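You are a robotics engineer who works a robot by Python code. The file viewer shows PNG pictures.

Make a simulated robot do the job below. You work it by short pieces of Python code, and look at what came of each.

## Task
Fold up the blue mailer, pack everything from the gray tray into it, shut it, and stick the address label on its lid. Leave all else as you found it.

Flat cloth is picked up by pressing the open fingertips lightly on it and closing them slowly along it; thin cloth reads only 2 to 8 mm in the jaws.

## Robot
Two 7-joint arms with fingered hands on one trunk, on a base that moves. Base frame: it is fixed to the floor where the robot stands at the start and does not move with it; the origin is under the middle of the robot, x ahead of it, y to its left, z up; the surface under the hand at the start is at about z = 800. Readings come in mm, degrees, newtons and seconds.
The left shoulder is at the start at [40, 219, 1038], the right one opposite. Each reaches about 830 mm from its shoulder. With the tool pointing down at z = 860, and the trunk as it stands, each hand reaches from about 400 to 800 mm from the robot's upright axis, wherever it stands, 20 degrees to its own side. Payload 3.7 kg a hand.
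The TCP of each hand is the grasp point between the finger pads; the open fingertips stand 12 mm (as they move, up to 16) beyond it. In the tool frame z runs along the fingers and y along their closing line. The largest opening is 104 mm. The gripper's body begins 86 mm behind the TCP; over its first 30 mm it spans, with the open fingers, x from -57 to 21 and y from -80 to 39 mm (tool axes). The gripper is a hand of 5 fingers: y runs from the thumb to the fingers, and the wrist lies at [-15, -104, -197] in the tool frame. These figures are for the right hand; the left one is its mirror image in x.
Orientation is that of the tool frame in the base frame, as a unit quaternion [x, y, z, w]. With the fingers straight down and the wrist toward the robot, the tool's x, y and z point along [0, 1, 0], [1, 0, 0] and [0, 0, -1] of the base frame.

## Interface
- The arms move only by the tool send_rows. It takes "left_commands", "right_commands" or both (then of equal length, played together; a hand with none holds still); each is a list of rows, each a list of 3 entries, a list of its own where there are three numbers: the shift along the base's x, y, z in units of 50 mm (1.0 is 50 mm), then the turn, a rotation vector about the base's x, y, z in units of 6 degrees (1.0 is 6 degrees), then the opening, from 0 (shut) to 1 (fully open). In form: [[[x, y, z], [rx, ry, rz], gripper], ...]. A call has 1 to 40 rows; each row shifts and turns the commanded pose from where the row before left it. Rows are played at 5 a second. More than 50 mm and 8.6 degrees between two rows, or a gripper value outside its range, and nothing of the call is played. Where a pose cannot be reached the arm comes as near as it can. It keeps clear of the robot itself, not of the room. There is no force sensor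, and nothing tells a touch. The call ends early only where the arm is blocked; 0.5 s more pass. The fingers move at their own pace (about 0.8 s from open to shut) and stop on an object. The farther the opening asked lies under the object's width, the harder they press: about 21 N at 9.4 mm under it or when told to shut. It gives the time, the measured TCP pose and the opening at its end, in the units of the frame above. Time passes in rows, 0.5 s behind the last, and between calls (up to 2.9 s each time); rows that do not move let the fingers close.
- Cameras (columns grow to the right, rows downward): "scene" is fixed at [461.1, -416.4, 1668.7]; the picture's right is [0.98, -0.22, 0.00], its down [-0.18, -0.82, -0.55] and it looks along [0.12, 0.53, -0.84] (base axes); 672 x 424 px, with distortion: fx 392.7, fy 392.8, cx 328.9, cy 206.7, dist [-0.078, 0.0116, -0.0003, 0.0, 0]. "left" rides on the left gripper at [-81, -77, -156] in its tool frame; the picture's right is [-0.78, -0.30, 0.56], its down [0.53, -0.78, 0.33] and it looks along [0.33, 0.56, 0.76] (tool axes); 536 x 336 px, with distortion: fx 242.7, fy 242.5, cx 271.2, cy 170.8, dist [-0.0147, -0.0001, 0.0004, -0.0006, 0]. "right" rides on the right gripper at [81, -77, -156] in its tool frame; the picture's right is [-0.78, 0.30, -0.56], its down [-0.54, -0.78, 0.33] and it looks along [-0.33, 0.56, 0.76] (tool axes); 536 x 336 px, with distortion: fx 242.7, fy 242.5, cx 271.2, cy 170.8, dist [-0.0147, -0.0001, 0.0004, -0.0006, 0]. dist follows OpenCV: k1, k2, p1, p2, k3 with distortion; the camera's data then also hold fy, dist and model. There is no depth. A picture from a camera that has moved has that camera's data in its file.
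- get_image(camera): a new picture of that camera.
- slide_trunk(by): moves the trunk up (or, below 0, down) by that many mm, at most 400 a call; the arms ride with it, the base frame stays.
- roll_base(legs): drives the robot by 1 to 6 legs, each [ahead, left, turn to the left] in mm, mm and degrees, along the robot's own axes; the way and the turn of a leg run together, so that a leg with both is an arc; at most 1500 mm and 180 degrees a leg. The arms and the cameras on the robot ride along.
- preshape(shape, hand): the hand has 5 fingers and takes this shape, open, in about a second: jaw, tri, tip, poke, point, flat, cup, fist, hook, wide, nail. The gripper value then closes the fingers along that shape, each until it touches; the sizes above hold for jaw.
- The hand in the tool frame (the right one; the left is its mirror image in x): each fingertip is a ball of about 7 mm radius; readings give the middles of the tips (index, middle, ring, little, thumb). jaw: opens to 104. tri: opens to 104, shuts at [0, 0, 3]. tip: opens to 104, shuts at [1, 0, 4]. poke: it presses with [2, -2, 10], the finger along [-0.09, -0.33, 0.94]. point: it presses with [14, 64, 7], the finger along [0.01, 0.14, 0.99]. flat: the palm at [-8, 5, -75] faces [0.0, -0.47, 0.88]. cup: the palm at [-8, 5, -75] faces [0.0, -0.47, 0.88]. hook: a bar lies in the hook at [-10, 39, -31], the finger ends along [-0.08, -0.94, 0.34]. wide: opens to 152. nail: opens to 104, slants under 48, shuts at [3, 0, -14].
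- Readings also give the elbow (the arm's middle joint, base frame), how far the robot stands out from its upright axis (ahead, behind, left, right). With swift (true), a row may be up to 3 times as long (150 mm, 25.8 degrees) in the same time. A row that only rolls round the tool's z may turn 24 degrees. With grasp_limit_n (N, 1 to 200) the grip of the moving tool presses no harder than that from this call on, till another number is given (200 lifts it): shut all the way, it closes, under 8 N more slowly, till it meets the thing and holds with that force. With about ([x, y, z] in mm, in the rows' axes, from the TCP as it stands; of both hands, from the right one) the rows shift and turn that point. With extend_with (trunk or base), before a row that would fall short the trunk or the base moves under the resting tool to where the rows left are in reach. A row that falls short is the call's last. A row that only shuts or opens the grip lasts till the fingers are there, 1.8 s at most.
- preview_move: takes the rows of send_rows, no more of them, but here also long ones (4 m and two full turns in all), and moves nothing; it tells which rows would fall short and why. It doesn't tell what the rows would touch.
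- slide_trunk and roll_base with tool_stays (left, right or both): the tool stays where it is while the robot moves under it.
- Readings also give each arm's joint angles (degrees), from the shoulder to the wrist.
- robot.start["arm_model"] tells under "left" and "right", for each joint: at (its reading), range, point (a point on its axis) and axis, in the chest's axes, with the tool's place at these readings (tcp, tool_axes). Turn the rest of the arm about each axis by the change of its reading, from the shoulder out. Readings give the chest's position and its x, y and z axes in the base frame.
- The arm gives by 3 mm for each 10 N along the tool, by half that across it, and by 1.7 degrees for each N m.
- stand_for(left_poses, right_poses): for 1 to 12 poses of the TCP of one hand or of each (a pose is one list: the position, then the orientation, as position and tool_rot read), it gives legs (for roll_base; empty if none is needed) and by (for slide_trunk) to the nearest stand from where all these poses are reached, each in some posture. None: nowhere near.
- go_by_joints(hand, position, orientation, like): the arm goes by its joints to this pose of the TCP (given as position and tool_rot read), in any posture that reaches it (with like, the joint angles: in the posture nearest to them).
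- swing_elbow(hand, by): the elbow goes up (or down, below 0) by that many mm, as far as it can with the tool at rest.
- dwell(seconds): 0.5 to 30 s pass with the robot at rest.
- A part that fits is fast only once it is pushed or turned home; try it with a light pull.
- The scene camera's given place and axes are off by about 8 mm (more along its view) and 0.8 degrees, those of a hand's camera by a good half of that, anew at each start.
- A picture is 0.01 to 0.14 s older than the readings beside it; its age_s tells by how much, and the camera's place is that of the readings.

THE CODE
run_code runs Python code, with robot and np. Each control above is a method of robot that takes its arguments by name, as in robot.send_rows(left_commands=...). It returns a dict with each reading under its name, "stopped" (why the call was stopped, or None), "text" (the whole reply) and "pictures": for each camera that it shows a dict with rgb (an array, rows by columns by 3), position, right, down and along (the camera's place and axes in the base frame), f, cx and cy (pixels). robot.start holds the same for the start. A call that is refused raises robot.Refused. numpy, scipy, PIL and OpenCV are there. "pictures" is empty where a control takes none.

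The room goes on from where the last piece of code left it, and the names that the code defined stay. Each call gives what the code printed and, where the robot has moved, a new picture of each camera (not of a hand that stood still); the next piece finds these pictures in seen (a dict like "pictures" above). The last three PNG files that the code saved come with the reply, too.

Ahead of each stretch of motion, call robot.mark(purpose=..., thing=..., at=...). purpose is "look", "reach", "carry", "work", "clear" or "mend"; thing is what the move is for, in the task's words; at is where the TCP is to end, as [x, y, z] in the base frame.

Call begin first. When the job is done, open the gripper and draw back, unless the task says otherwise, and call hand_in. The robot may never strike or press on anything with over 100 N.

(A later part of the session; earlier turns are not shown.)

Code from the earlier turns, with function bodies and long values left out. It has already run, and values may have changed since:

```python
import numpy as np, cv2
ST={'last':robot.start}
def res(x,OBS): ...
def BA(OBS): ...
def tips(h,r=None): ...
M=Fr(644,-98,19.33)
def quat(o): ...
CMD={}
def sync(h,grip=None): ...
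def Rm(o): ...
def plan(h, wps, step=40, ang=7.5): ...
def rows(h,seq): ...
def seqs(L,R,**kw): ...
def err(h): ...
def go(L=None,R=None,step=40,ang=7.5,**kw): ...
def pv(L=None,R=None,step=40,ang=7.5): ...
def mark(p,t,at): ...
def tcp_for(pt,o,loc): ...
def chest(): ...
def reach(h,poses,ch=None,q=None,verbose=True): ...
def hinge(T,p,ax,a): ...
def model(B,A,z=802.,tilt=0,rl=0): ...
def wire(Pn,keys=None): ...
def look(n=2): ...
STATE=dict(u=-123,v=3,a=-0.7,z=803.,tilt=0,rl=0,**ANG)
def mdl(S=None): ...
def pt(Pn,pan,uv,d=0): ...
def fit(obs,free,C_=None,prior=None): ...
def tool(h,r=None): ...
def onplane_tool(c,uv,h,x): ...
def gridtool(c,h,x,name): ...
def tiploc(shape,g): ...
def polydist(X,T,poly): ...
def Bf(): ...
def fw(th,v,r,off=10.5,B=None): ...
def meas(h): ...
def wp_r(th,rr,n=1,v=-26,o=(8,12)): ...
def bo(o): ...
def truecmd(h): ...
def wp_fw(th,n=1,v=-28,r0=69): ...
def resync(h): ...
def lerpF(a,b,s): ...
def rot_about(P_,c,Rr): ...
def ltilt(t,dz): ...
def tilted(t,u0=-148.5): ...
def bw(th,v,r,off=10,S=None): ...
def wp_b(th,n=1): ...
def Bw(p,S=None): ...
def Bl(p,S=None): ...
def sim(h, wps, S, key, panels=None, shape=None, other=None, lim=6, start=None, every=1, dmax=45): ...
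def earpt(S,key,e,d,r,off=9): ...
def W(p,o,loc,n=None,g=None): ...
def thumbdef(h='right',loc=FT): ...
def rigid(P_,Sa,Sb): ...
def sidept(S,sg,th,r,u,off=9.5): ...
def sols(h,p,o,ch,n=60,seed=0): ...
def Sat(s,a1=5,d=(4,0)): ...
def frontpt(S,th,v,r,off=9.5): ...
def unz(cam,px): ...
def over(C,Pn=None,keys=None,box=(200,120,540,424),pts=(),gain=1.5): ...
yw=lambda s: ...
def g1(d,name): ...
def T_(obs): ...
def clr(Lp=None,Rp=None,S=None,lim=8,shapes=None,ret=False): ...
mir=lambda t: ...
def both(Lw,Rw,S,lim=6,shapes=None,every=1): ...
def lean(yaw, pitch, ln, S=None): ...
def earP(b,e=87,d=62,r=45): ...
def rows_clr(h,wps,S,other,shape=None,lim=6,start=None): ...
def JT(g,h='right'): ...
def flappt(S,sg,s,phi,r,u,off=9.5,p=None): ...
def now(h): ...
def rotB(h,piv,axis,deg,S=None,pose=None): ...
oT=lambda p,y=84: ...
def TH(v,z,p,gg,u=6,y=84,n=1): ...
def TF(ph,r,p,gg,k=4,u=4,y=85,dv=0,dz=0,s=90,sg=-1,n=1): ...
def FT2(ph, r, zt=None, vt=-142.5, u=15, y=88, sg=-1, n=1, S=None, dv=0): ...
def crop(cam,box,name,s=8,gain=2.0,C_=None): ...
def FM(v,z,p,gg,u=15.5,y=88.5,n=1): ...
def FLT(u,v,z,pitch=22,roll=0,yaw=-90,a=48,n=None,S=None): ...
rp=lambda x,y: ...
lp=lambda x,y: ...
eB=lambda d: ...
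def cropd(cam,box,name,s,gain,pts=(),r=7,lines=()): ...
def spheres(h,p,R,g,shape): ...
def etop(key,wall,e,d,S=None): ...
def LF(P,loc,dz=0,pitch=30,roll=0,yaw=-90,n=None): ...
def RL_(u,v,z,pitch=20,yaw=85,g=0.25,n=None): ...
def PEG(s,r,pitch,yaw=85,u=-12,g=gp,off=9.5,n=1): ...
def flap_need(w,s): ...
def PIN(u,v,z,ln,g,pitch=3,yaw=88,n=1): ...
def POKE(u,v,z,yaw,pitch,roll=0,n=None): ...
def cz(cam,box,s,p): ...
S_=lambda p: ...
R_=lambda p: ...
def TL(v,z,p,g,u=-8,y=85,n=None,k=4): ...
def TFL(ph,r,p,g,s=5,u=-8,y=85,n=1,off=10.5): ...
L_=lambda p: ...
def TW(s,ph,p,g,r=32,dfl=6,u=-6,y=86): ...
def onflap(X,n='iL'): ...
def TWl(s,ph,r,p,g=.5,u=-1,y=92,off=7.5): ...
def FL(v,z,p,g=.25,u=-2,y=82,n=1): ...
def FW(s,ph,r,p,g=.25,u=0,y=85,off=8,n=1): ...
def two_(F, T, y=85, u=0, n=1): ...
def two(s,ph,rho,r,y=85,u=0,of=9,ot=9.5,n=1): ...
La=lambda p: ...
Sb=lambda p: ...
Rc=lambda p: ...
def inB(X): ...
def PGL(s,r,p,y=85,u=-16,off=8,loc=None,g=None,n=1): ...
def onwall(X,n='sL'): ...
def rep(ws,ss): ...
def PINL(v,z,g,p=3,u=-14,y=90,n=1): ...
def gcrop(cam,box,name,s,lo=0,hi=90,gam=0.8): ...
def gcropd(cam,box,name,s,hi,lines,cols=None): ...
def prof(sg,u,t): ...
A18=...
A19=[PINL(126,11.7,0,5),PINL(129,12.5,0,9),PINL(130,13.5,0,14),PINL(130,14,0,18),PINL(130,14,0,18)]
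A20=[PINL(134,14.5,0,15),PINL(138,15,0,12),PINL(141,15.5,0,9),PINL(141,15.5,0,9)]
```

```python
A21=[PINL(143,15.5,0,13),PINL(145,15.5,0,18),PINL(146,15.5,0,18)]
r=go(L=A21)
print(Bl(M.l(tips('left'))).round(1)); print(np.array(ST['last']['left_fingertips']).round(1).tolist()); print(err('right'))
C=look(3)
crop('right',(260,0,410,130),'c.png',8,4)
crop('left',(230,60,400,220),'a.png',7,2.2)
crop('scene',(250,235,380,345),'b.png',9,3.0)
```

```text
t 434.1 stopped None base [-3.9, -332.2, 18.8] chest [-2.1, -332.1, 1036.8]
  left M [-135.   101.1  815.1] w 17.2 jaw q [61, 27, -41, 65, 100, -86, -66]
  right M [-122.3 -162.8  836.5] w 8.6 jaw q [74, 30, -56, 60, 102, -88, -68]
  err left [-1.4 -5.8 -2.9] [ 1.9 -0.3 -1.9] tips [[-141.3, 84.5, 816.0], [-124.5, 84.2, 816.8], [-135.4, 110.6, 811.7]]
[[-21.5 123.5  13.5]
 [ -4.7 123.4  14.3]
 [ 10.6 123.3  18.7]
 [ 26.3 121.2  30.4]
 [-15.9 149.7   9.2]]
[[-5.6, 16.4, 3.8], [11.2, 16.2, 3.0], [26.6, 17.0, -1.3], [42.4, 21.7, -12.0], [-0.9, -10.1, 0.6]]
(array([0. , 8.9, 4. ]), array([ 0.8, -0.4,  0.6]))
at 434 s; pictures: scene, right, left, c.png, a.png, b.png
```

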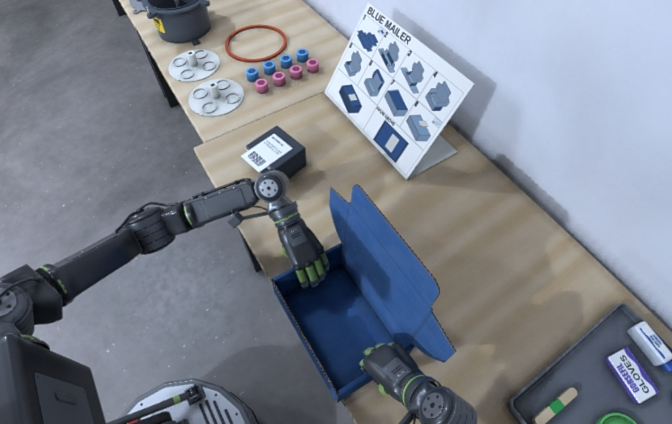

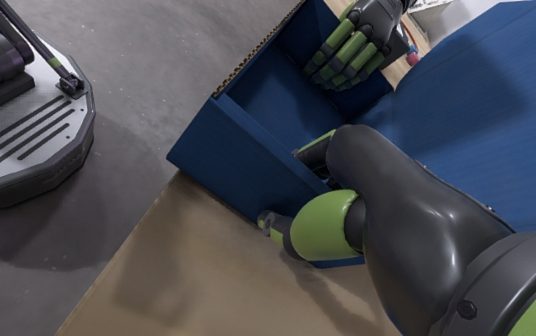

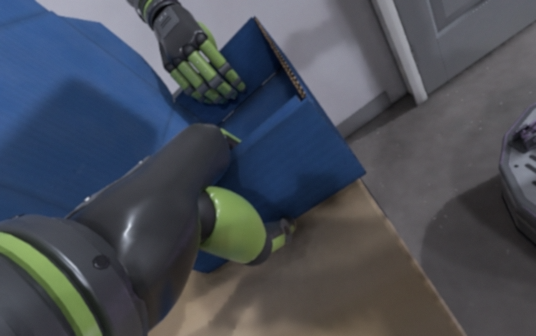

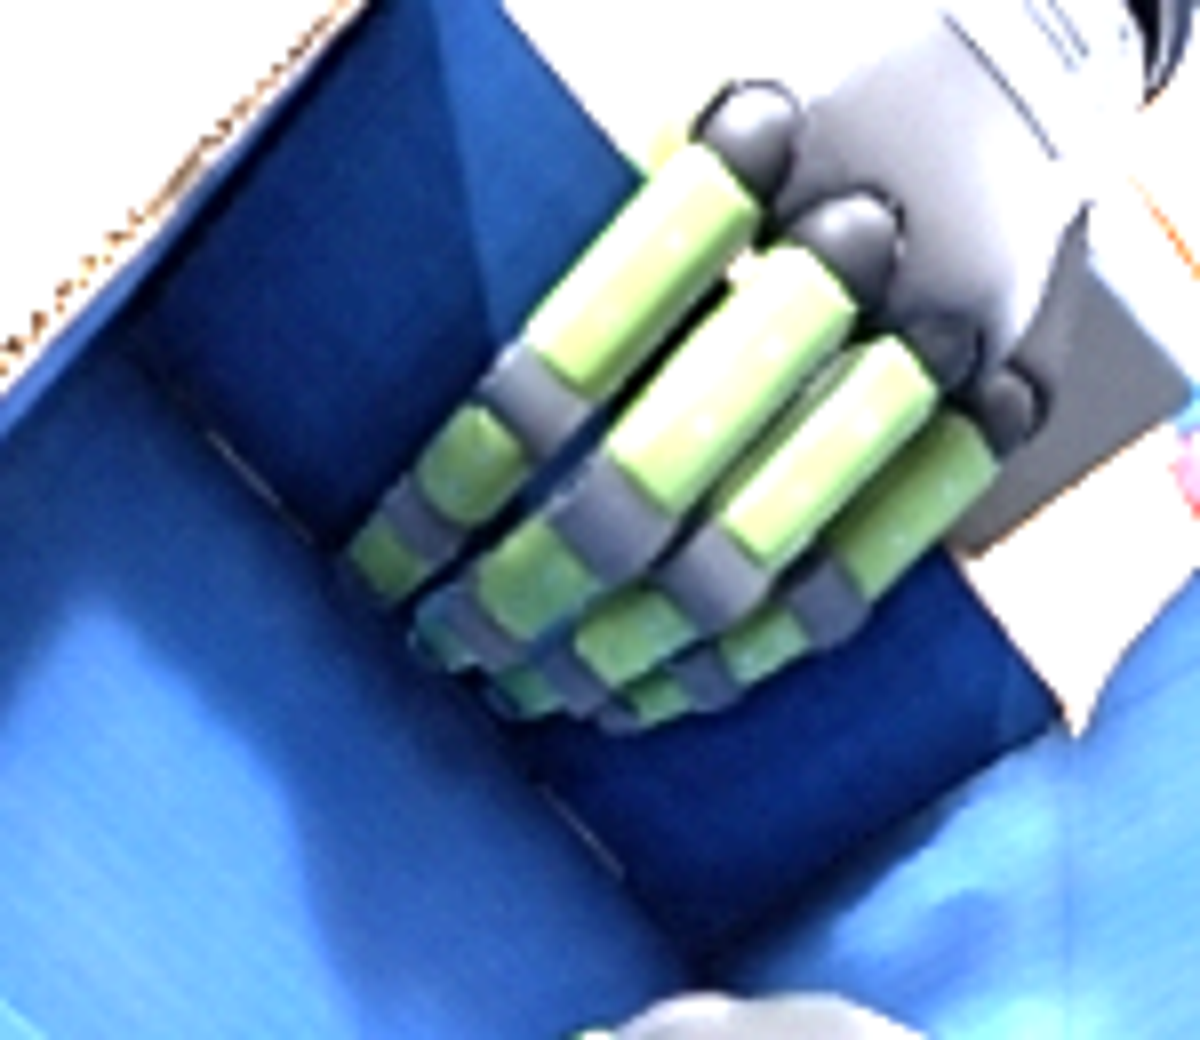

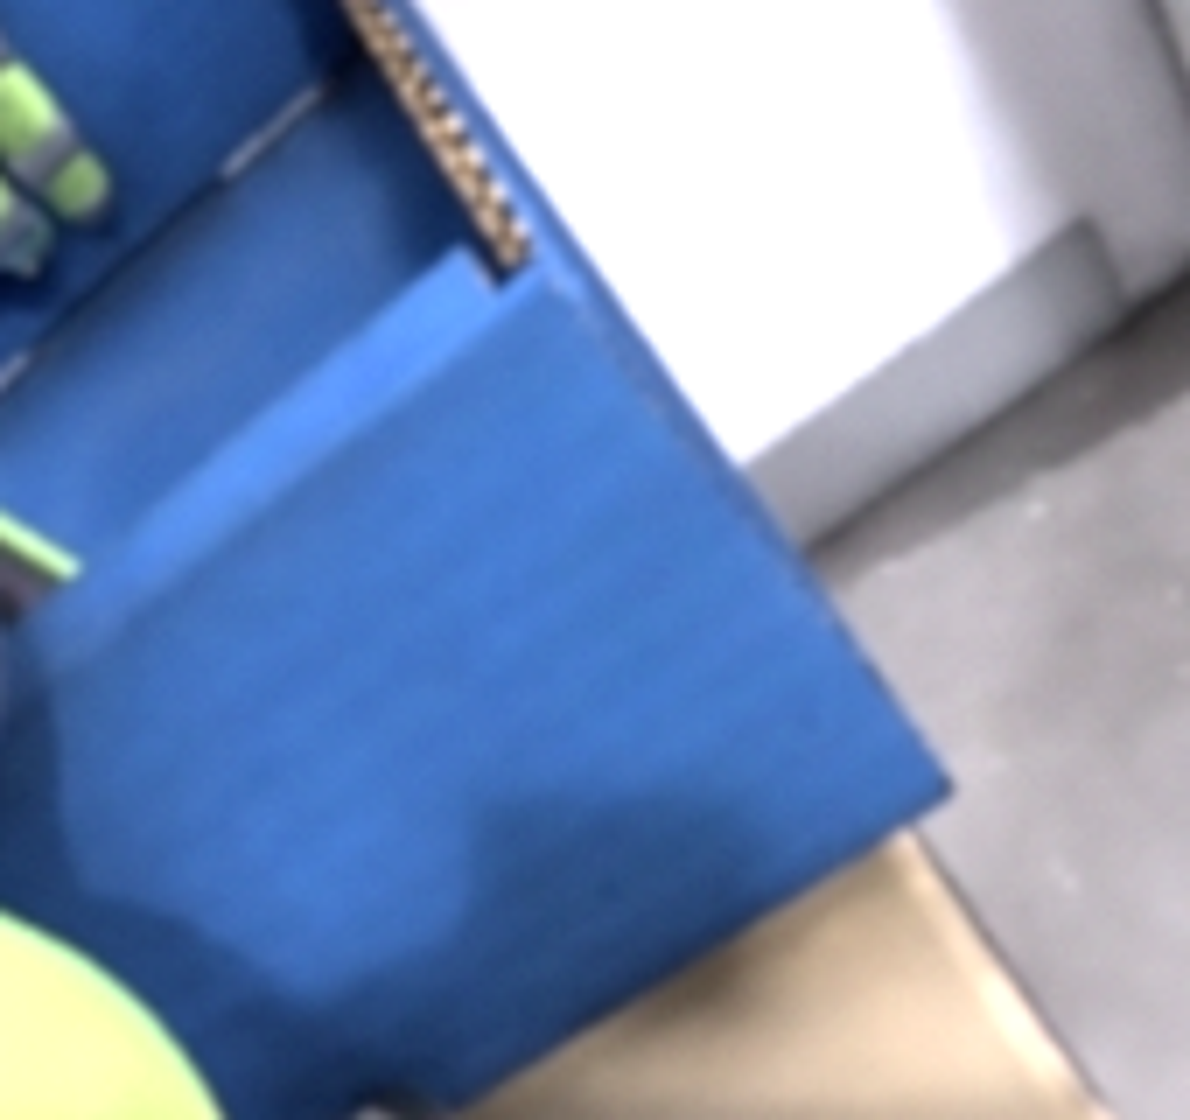

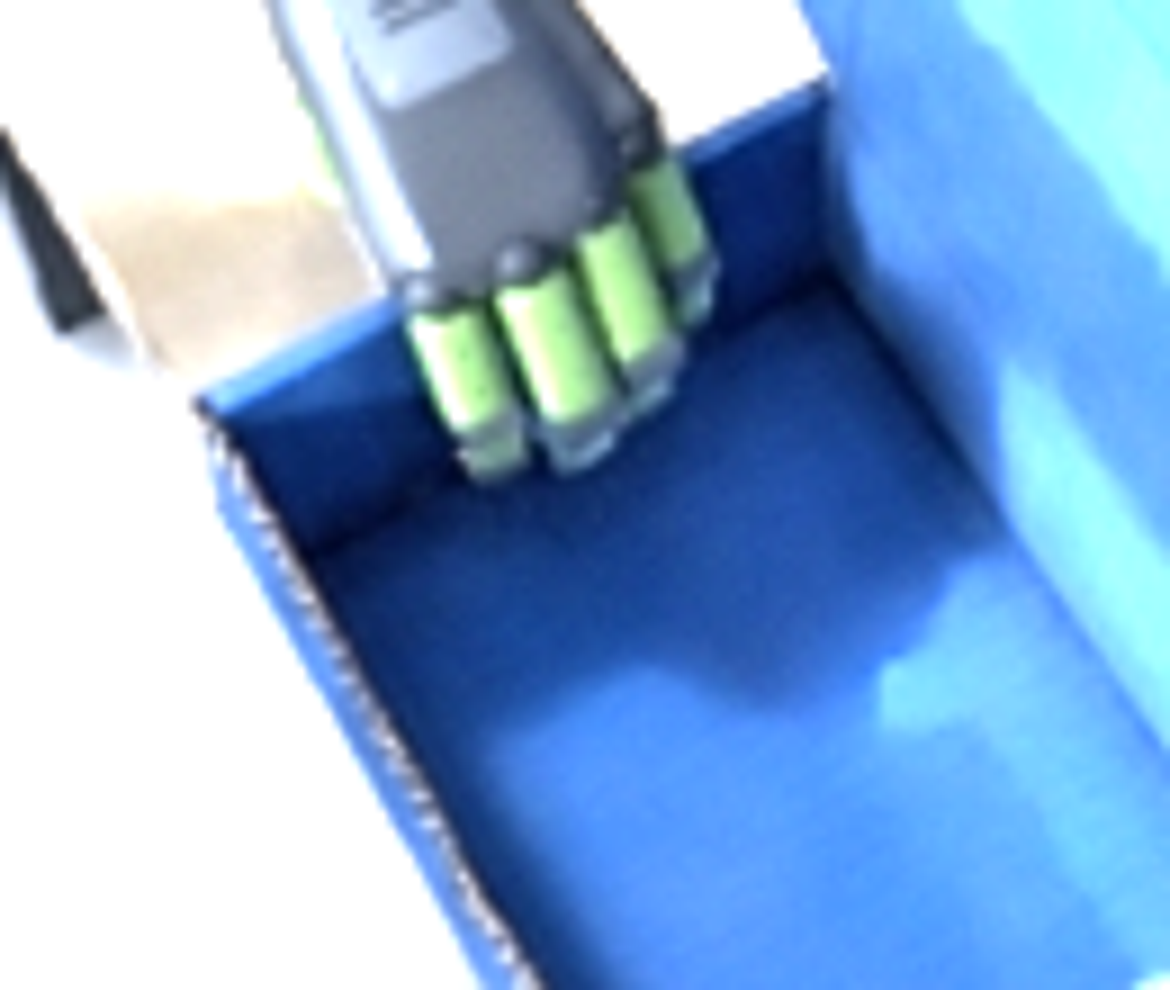

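```python
A22=[PINL(136,15,0,13),PINL(133,14,0,6),PINL(134,13.5,0,-1),PINL(139,13.5,0,-1),PINL(143,13.5,0,2),PINL(145,14,0,6),PINL(146,14.5,0,10),PINL(146,14.5,0,10)]
r=go(L=A22)
print(Bl(M.l(tips('left'))).round(1)); print(np.array(ST['last']['left_fingertips']).round(1).tolist()); print(err('right'))
C=look(3)
crop('right',(260,0,410,130),'c.png',8,4)
crop('left',(230,60,400,220),'a.png',7,2.2)
crop('scene',(250,235,380,345),'b.png',9,3.0)
```

```text
t 435.9 stopped None base [-3.9, -332.2, 18.8] chest [-1.2, -331.8, 1032.9]
  left M [-134.4  102.1  814.3] w 12.6 jaw q [64, 27, -46, 67, 97, -86, -62]
  right M [-122.1 -165.   834.5] w 7.9 jaw q [74, 30, -56, 60, 102, -89, -67]
  err left [-0.8 -4.8 -2.7] [ 1.   0.1 -1.2] tips [[-140.1, 89.6, 812.1], [-124.0, 88.3, 813.7], [-135.4, 106.6, 813.4]]
[[-20.5 128.6   9.6]
 [ -4.3 127.4  11.2]
 [ 12.3 125.7  14.9]
 [ 27.  124.1  26.1]
 [-15.9 145.6  10.9]]
[[-5.4, 12.2, 4.2], [10.8, 13.3, 2.7], [27.4, 15.3, -0.8], [42.1, 18.3, -11.7], [-1.2, -4.5, 0.2]]
(array([0.2, 6.7, 2. ]), array([ 0.5, -0.2,  0.3]))
at 436 s; pictures: scene, left, c.png, a.png, b.png
```

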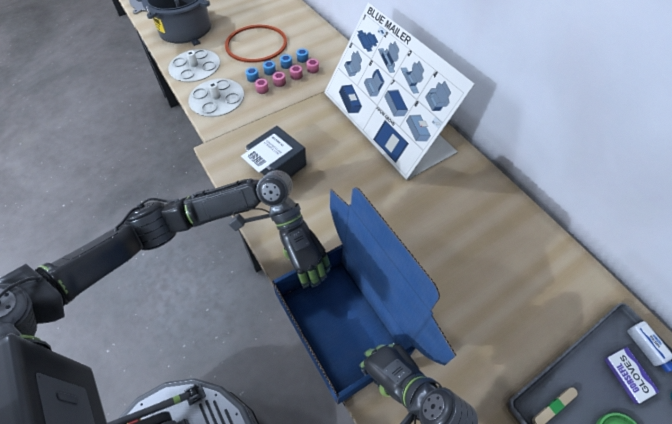

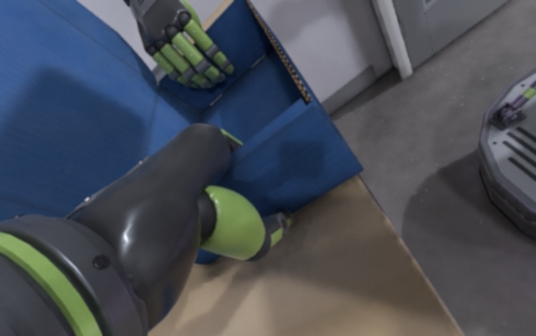

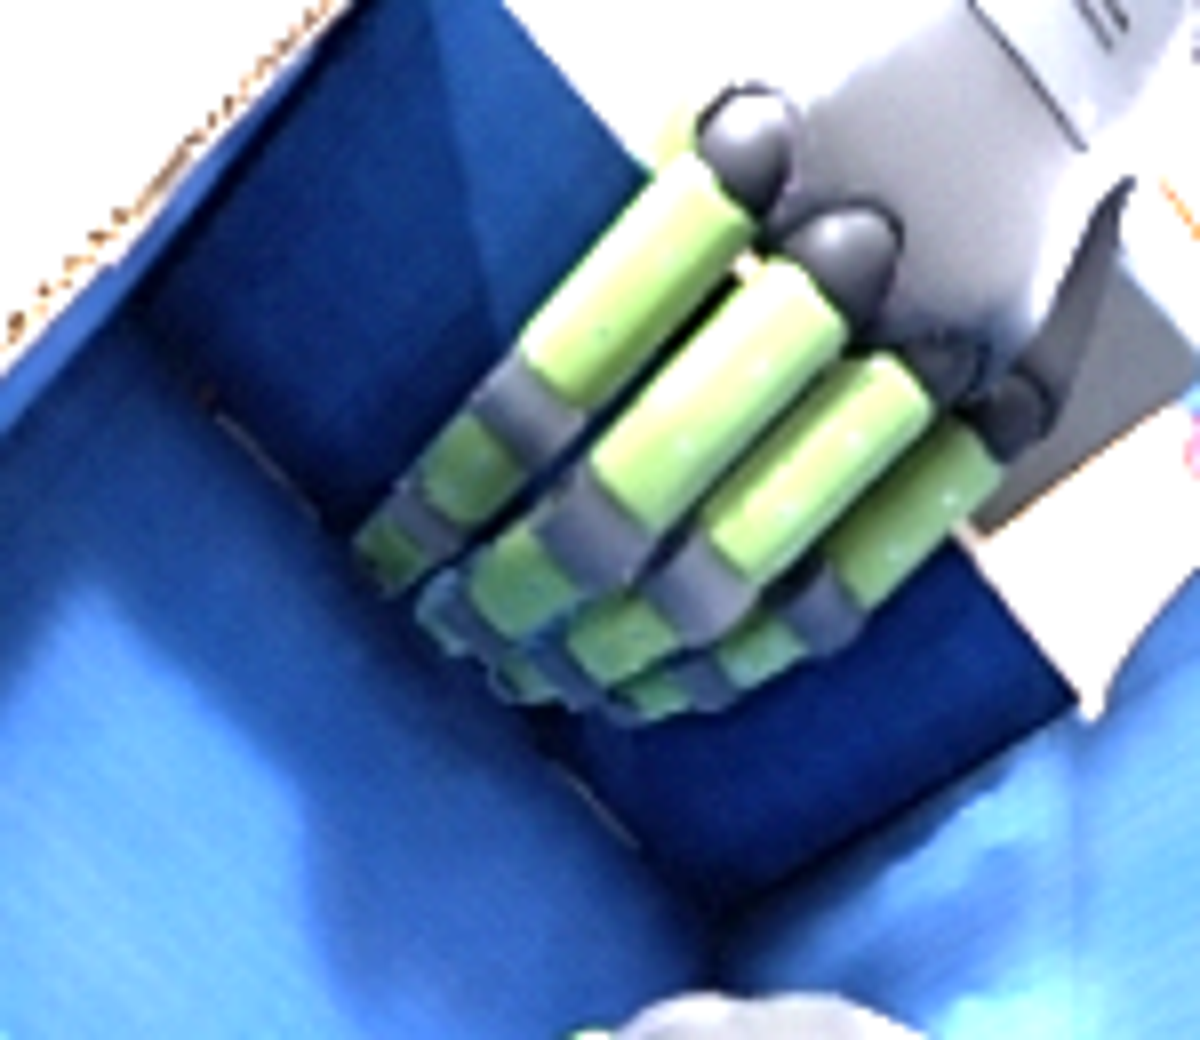

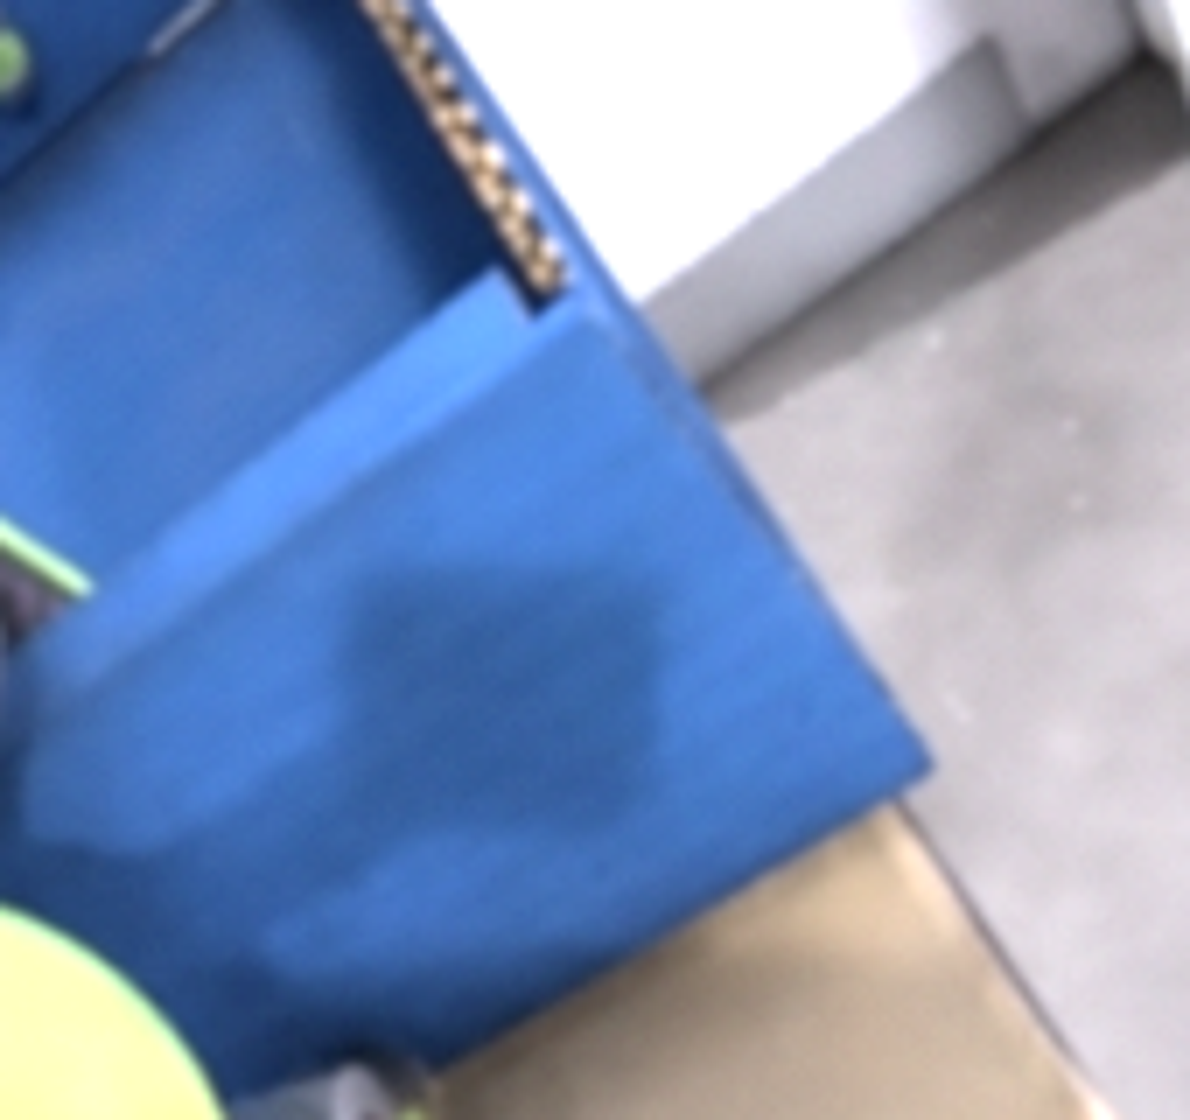

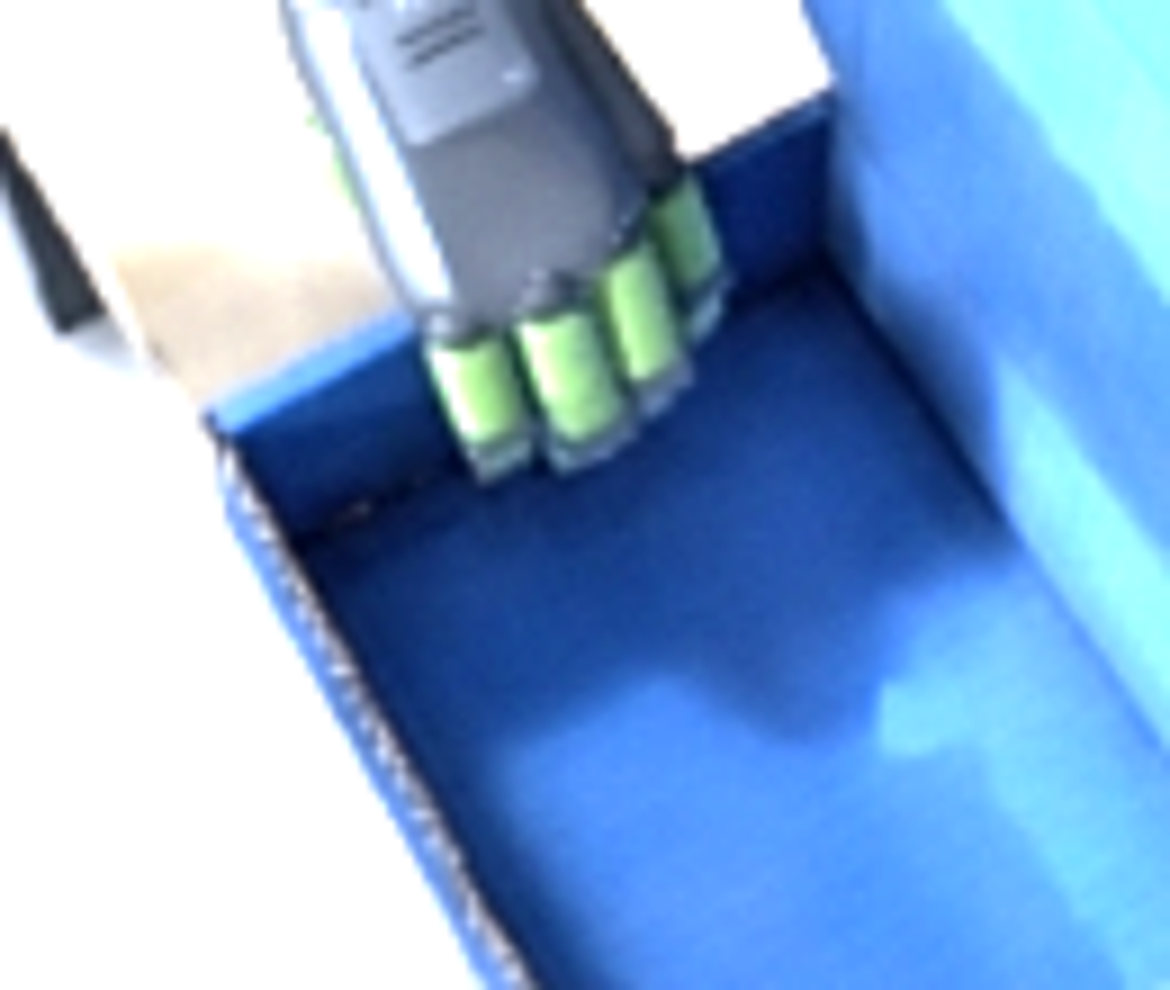

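```python
A23=[PINL(138,13,0,6),PINL(135,12,0,0),PINL(135,11,0,-4),PINL(135,11,0,-4)]
r=go(L=A23)
print(Bl(M.l(tips('left'))).round(1)); print(np.array(ST['last']['left_fingertips']).round(1).tolist()); print(err('right'))
C=look(5)
crop('right',(260,0,410,130),'c.png',8,4)
crop('left',(200,30,400,220),'a.png',6,2.2)
crop('scene',(250,235,380,345),'b.png',9,3.0)
```

```text
t 437.0 stopped None base [-3.9, -332.2, 18.8] chest [-1.5, -332.2, 1033.0]
  left M [-132.3   94.   814.3] w 11.1 jaw q [70, 24, -52, 67, 88, -88, -54]
  right M [-121.9 -170.2  831.6] w 8.1 jaw q [74, 30, -56, 60, 102, -89, -67]
  err left [ 1.3 -1.9  0.8] [-0.5  0.1 -0.1] tips [[-137.8, 82.4, 810.0], [-121.4, 82.7, 809.5], [-131.7, 100.7, 813.8]]
[[-18.  121.4   7.5]
 [ -1.6 121.9   7. ]
 [ 14.5 119.   11.6]
 [ 30.2 117.   22.7]
 [-12.1 139.8  11.3]]
[[-5.3, 11.9, 3.6], [11.1, 11.5, 4.1], [27.2, 14.1, -0.7], [42.9, 15.4, -12.0], [0.6, -6.7, 0.9]]
(array([ 0.4,  1.5, -0.9]), array([ 0. , -0. ,  0.1]))
at 437 s; pictures: scene, right, left, c.png, a.png, b.png
```

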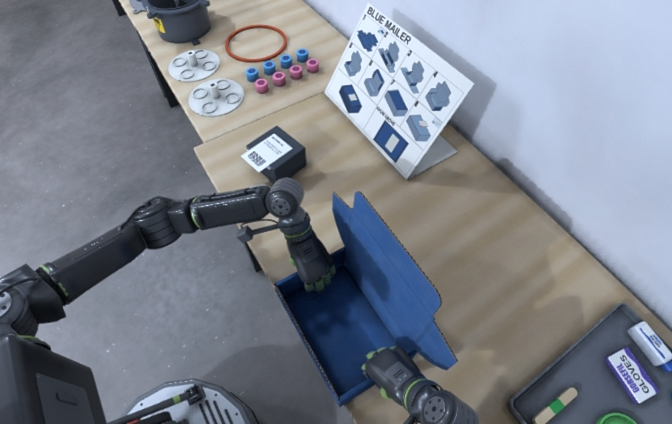

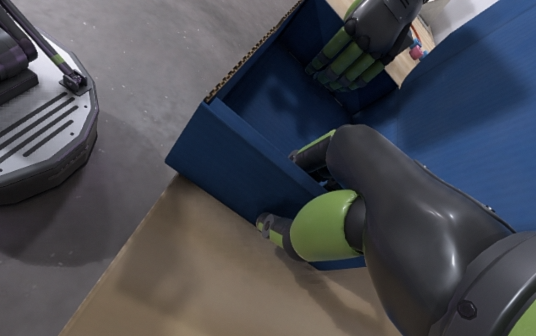

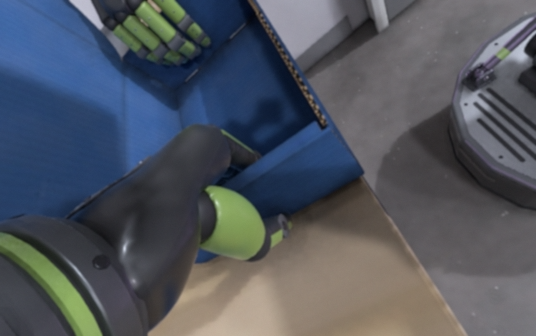

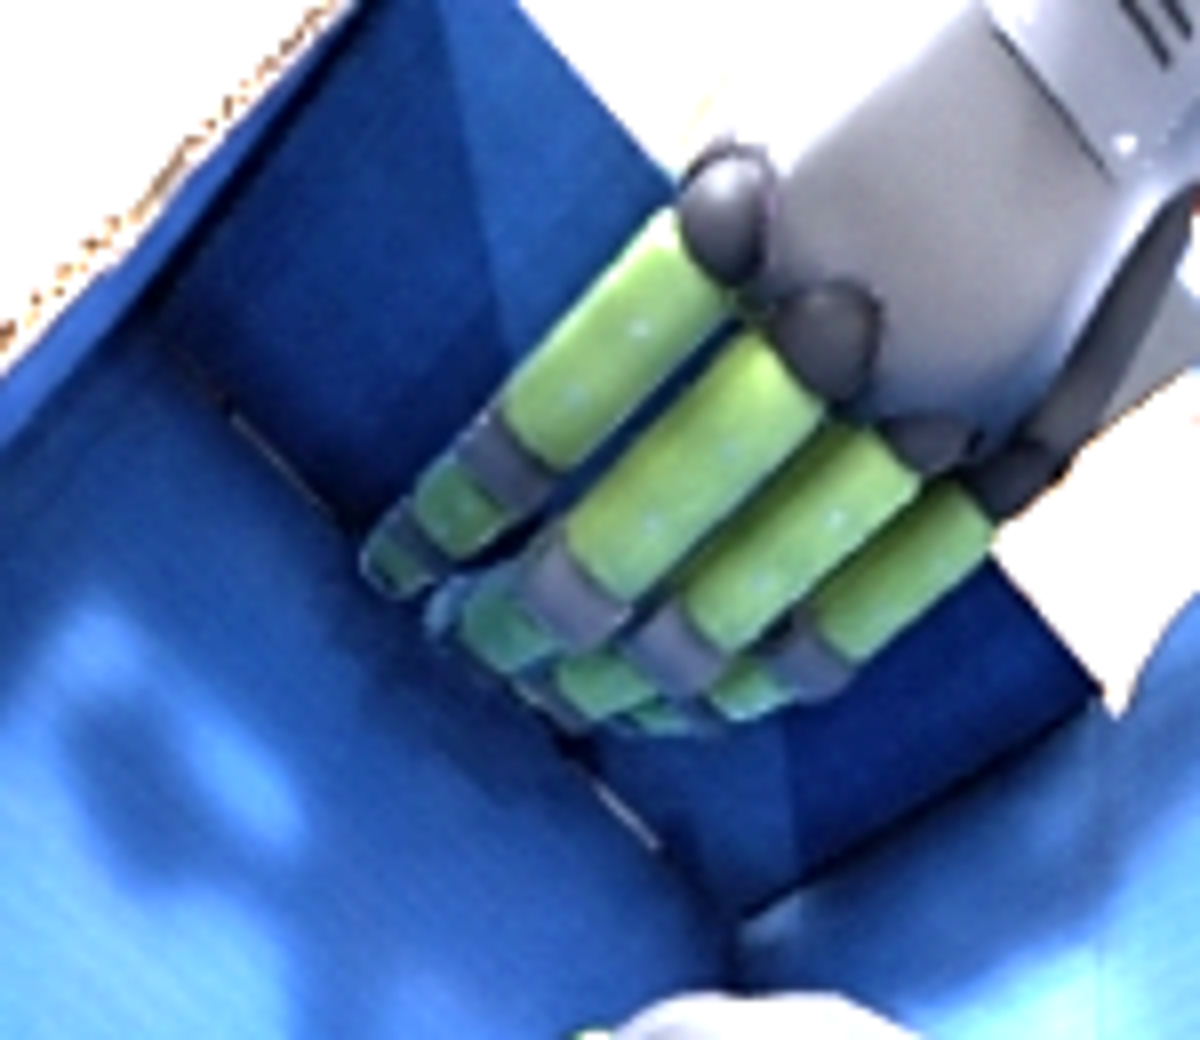

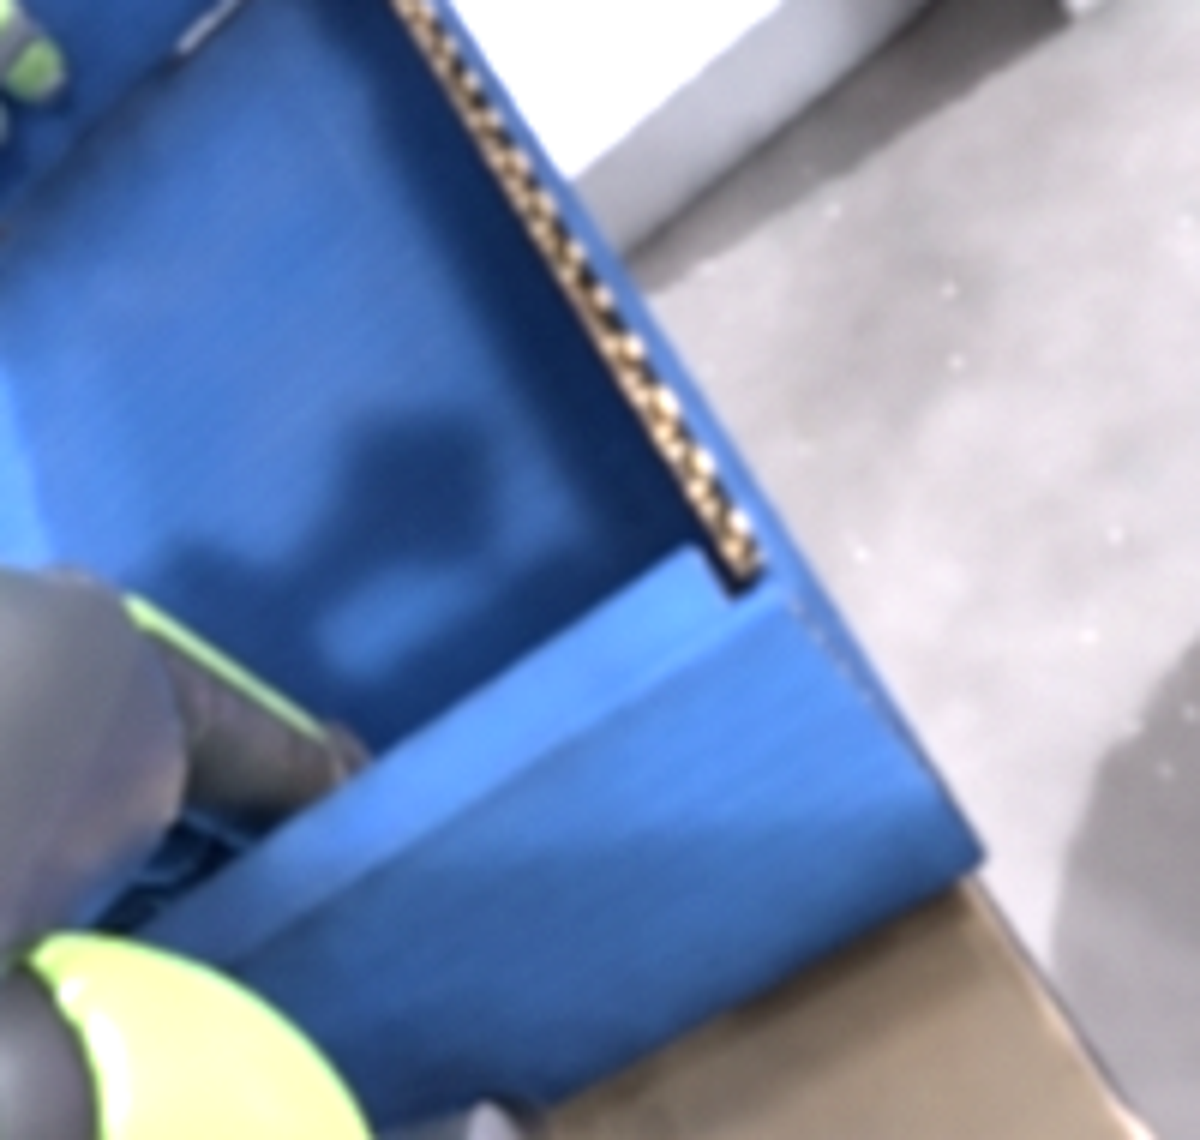

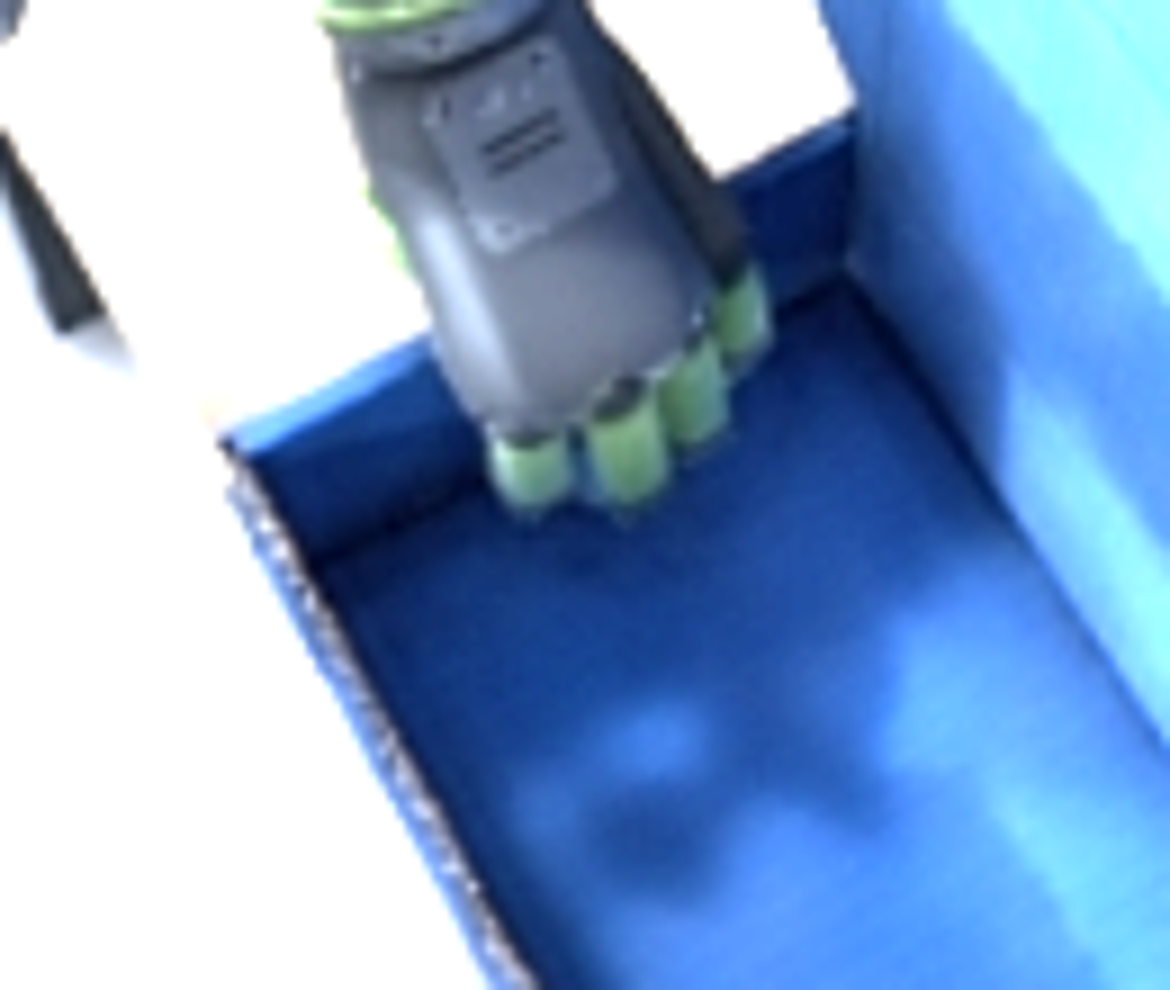

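```python
A24=[PINL(132,12.5,.15,0),PINL(129,15,.32,3),PINL(129,15,.32,3)]
mark('clear','left side flap of the mailer',A24[-1][0])
r=go(L=A24)
print(Bl(M.l(tips('left'))).round(1)); print(np.array(ST['last']['left_fingertips']).round(1).tolist()); print(err('right'))
C=look(5)
crop('right',(260,0,410,130),'c.png',8,4)
crop('left',(200,30,400,220),'a.png',6,2.2)
crop('scene',(250,235,380,345),'b.png',9,3.0)
```

```text
t 438.1 stopped None base [-3.9, -332.2, 18.8] chest [-1.2, -332.0, 1032.9]
  left M [-131.6   89.8  817.1] w 33.0 jaw q [67, 25, -49, 68, 92, -86, -56]
  right M [-121.9 -170.7  832.1] w 8.0 jaw q [74, 30, -56, 60, 102, -89, -67]
  err left [ 2.1 -0.1 -0.4] [0.3 0.1 0.1] tips [[-136.3, 65.4, 815.2], [-119.8, 65.9, 814.3], [-132.1, 114.4, 813.4]]
[[-1.640e+01  1.045e+02  1.270e+01]
 [ 1.000e-01  1.051e+02  1.180e+01]
 [ 1.530e+01  1.068e+02  1.530e+01]
 [ 3.120e+01  1.031e+02  2.780e+01]
 [-1.260e+01  1.535e+02  1.090e+01]]
[[-4.5, 24.3, 3.0], [12.0, 23.7, 3.9], [27.2, 22.2, 0.3], [43.1, 26.5, -12.1], [-0.7, -24.7, 2.6]]
(array([ 0.4,  1. , -0.4]), array([ 0. , -0. ,  0.1]))
at 438 s; pictures: scene, left, c.png, a.png, b.png
```

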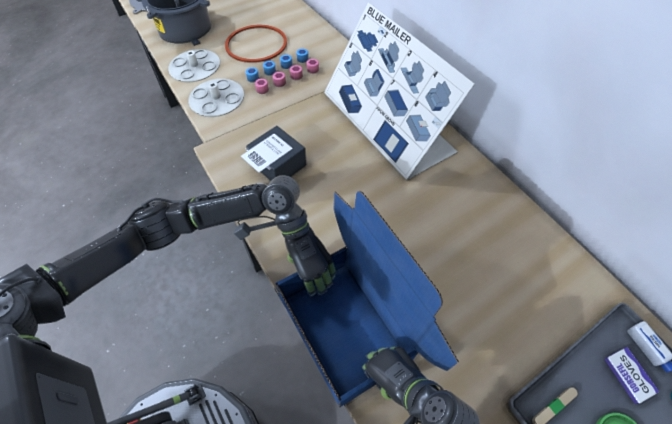

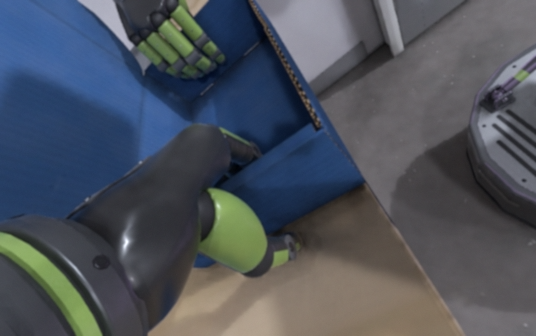

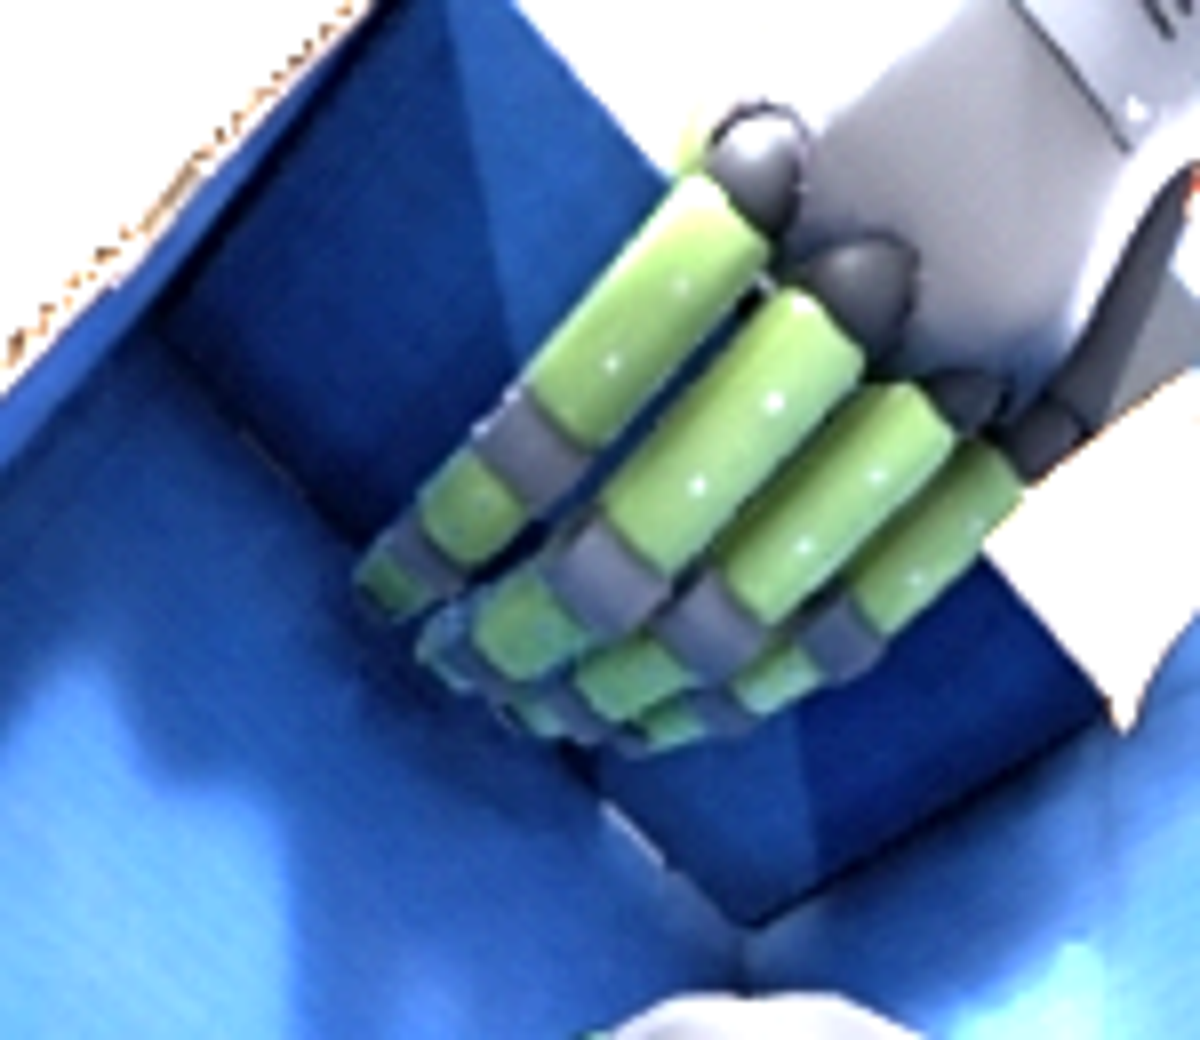

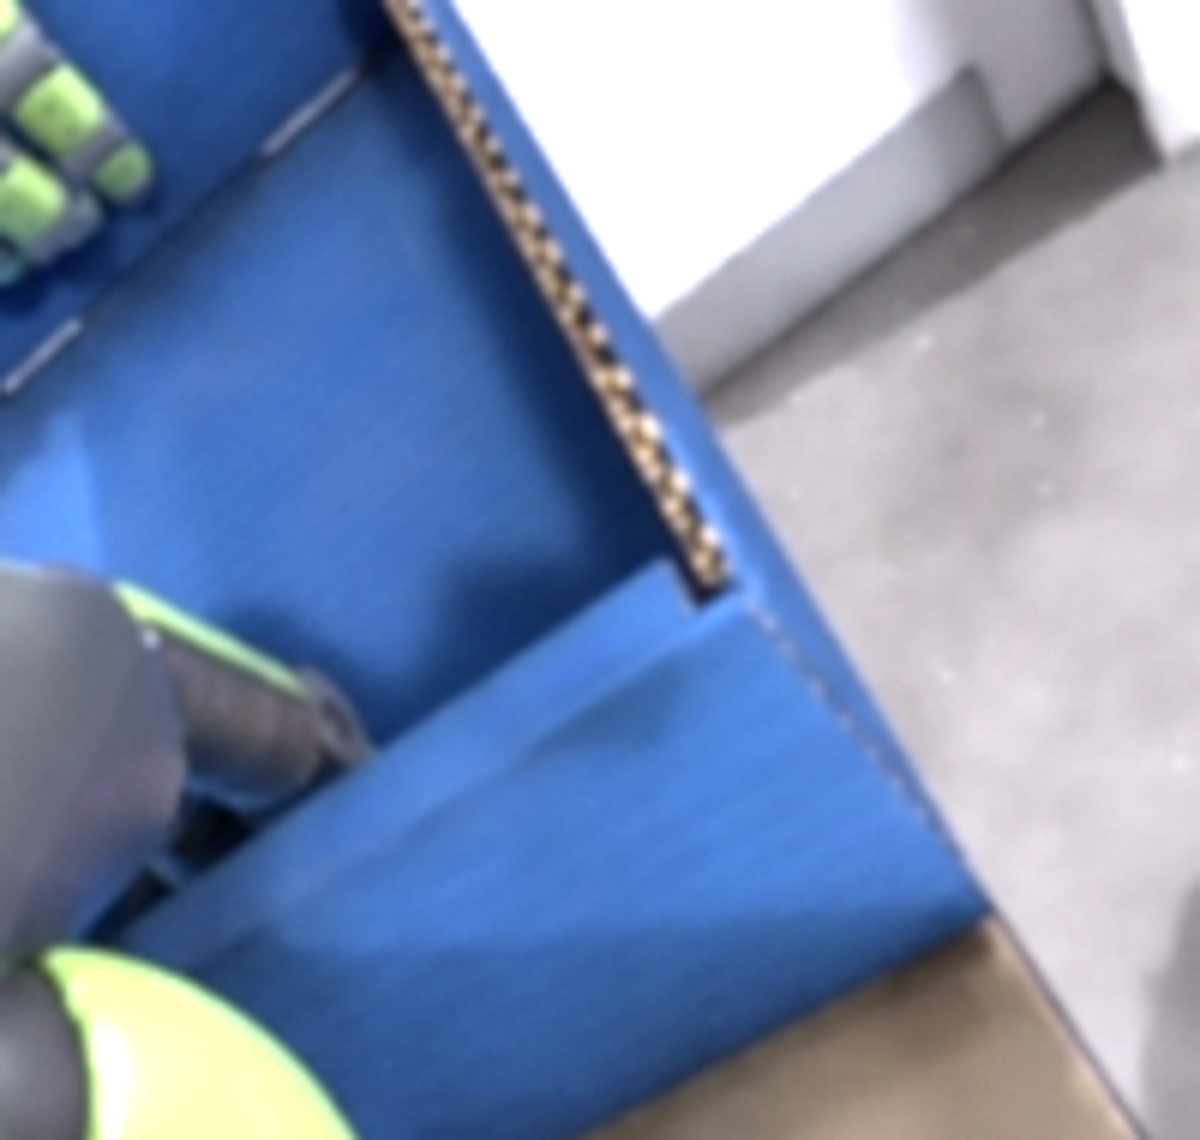

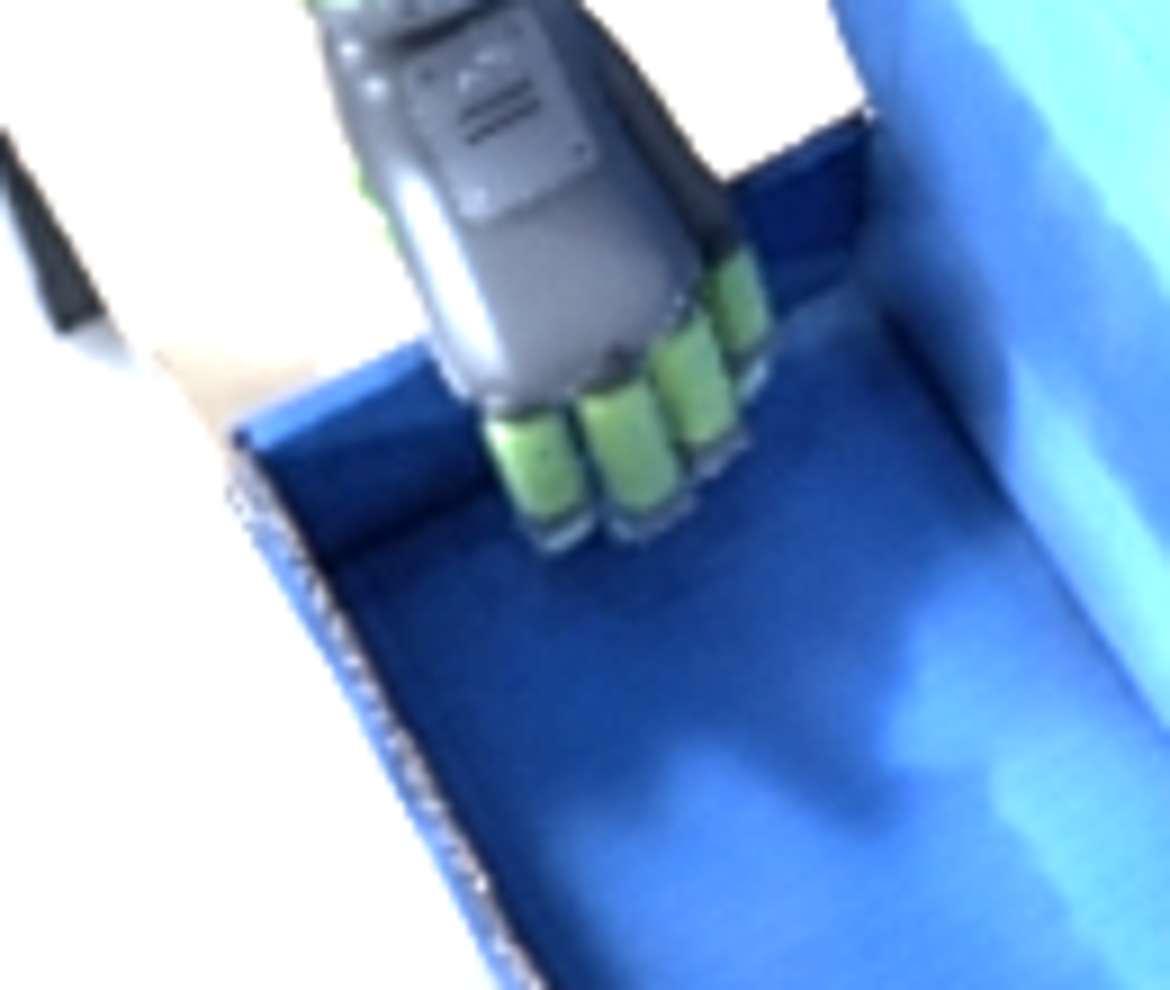

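```python
STATE['iL']=180
print(STATE)
C=look(3); over(C)
```

```text
{'u': -120.8, 'v': -39.2, 'a': -0.5, 'z': 801, 'tilt': 0, 'rl': 0, 'f': 88.53413209408444, 'b': 87.50998918075933, 'lid': 1.4440903280724868, 'tuck': 0, 'dL': -1.5415951008929483, 'dR': 0.1121068933613714, 'eFL': 91.62810143608782, 'eFR': 90, 'eBL': 88.25053448377844, 'eBR': 90, 'sL': 89.5, 'sR': 89.71239167435111, 'iL': 180, 'iR': 180, 'pR': 60}
at 438 s; pictures: a.png, b.png, c.png
```

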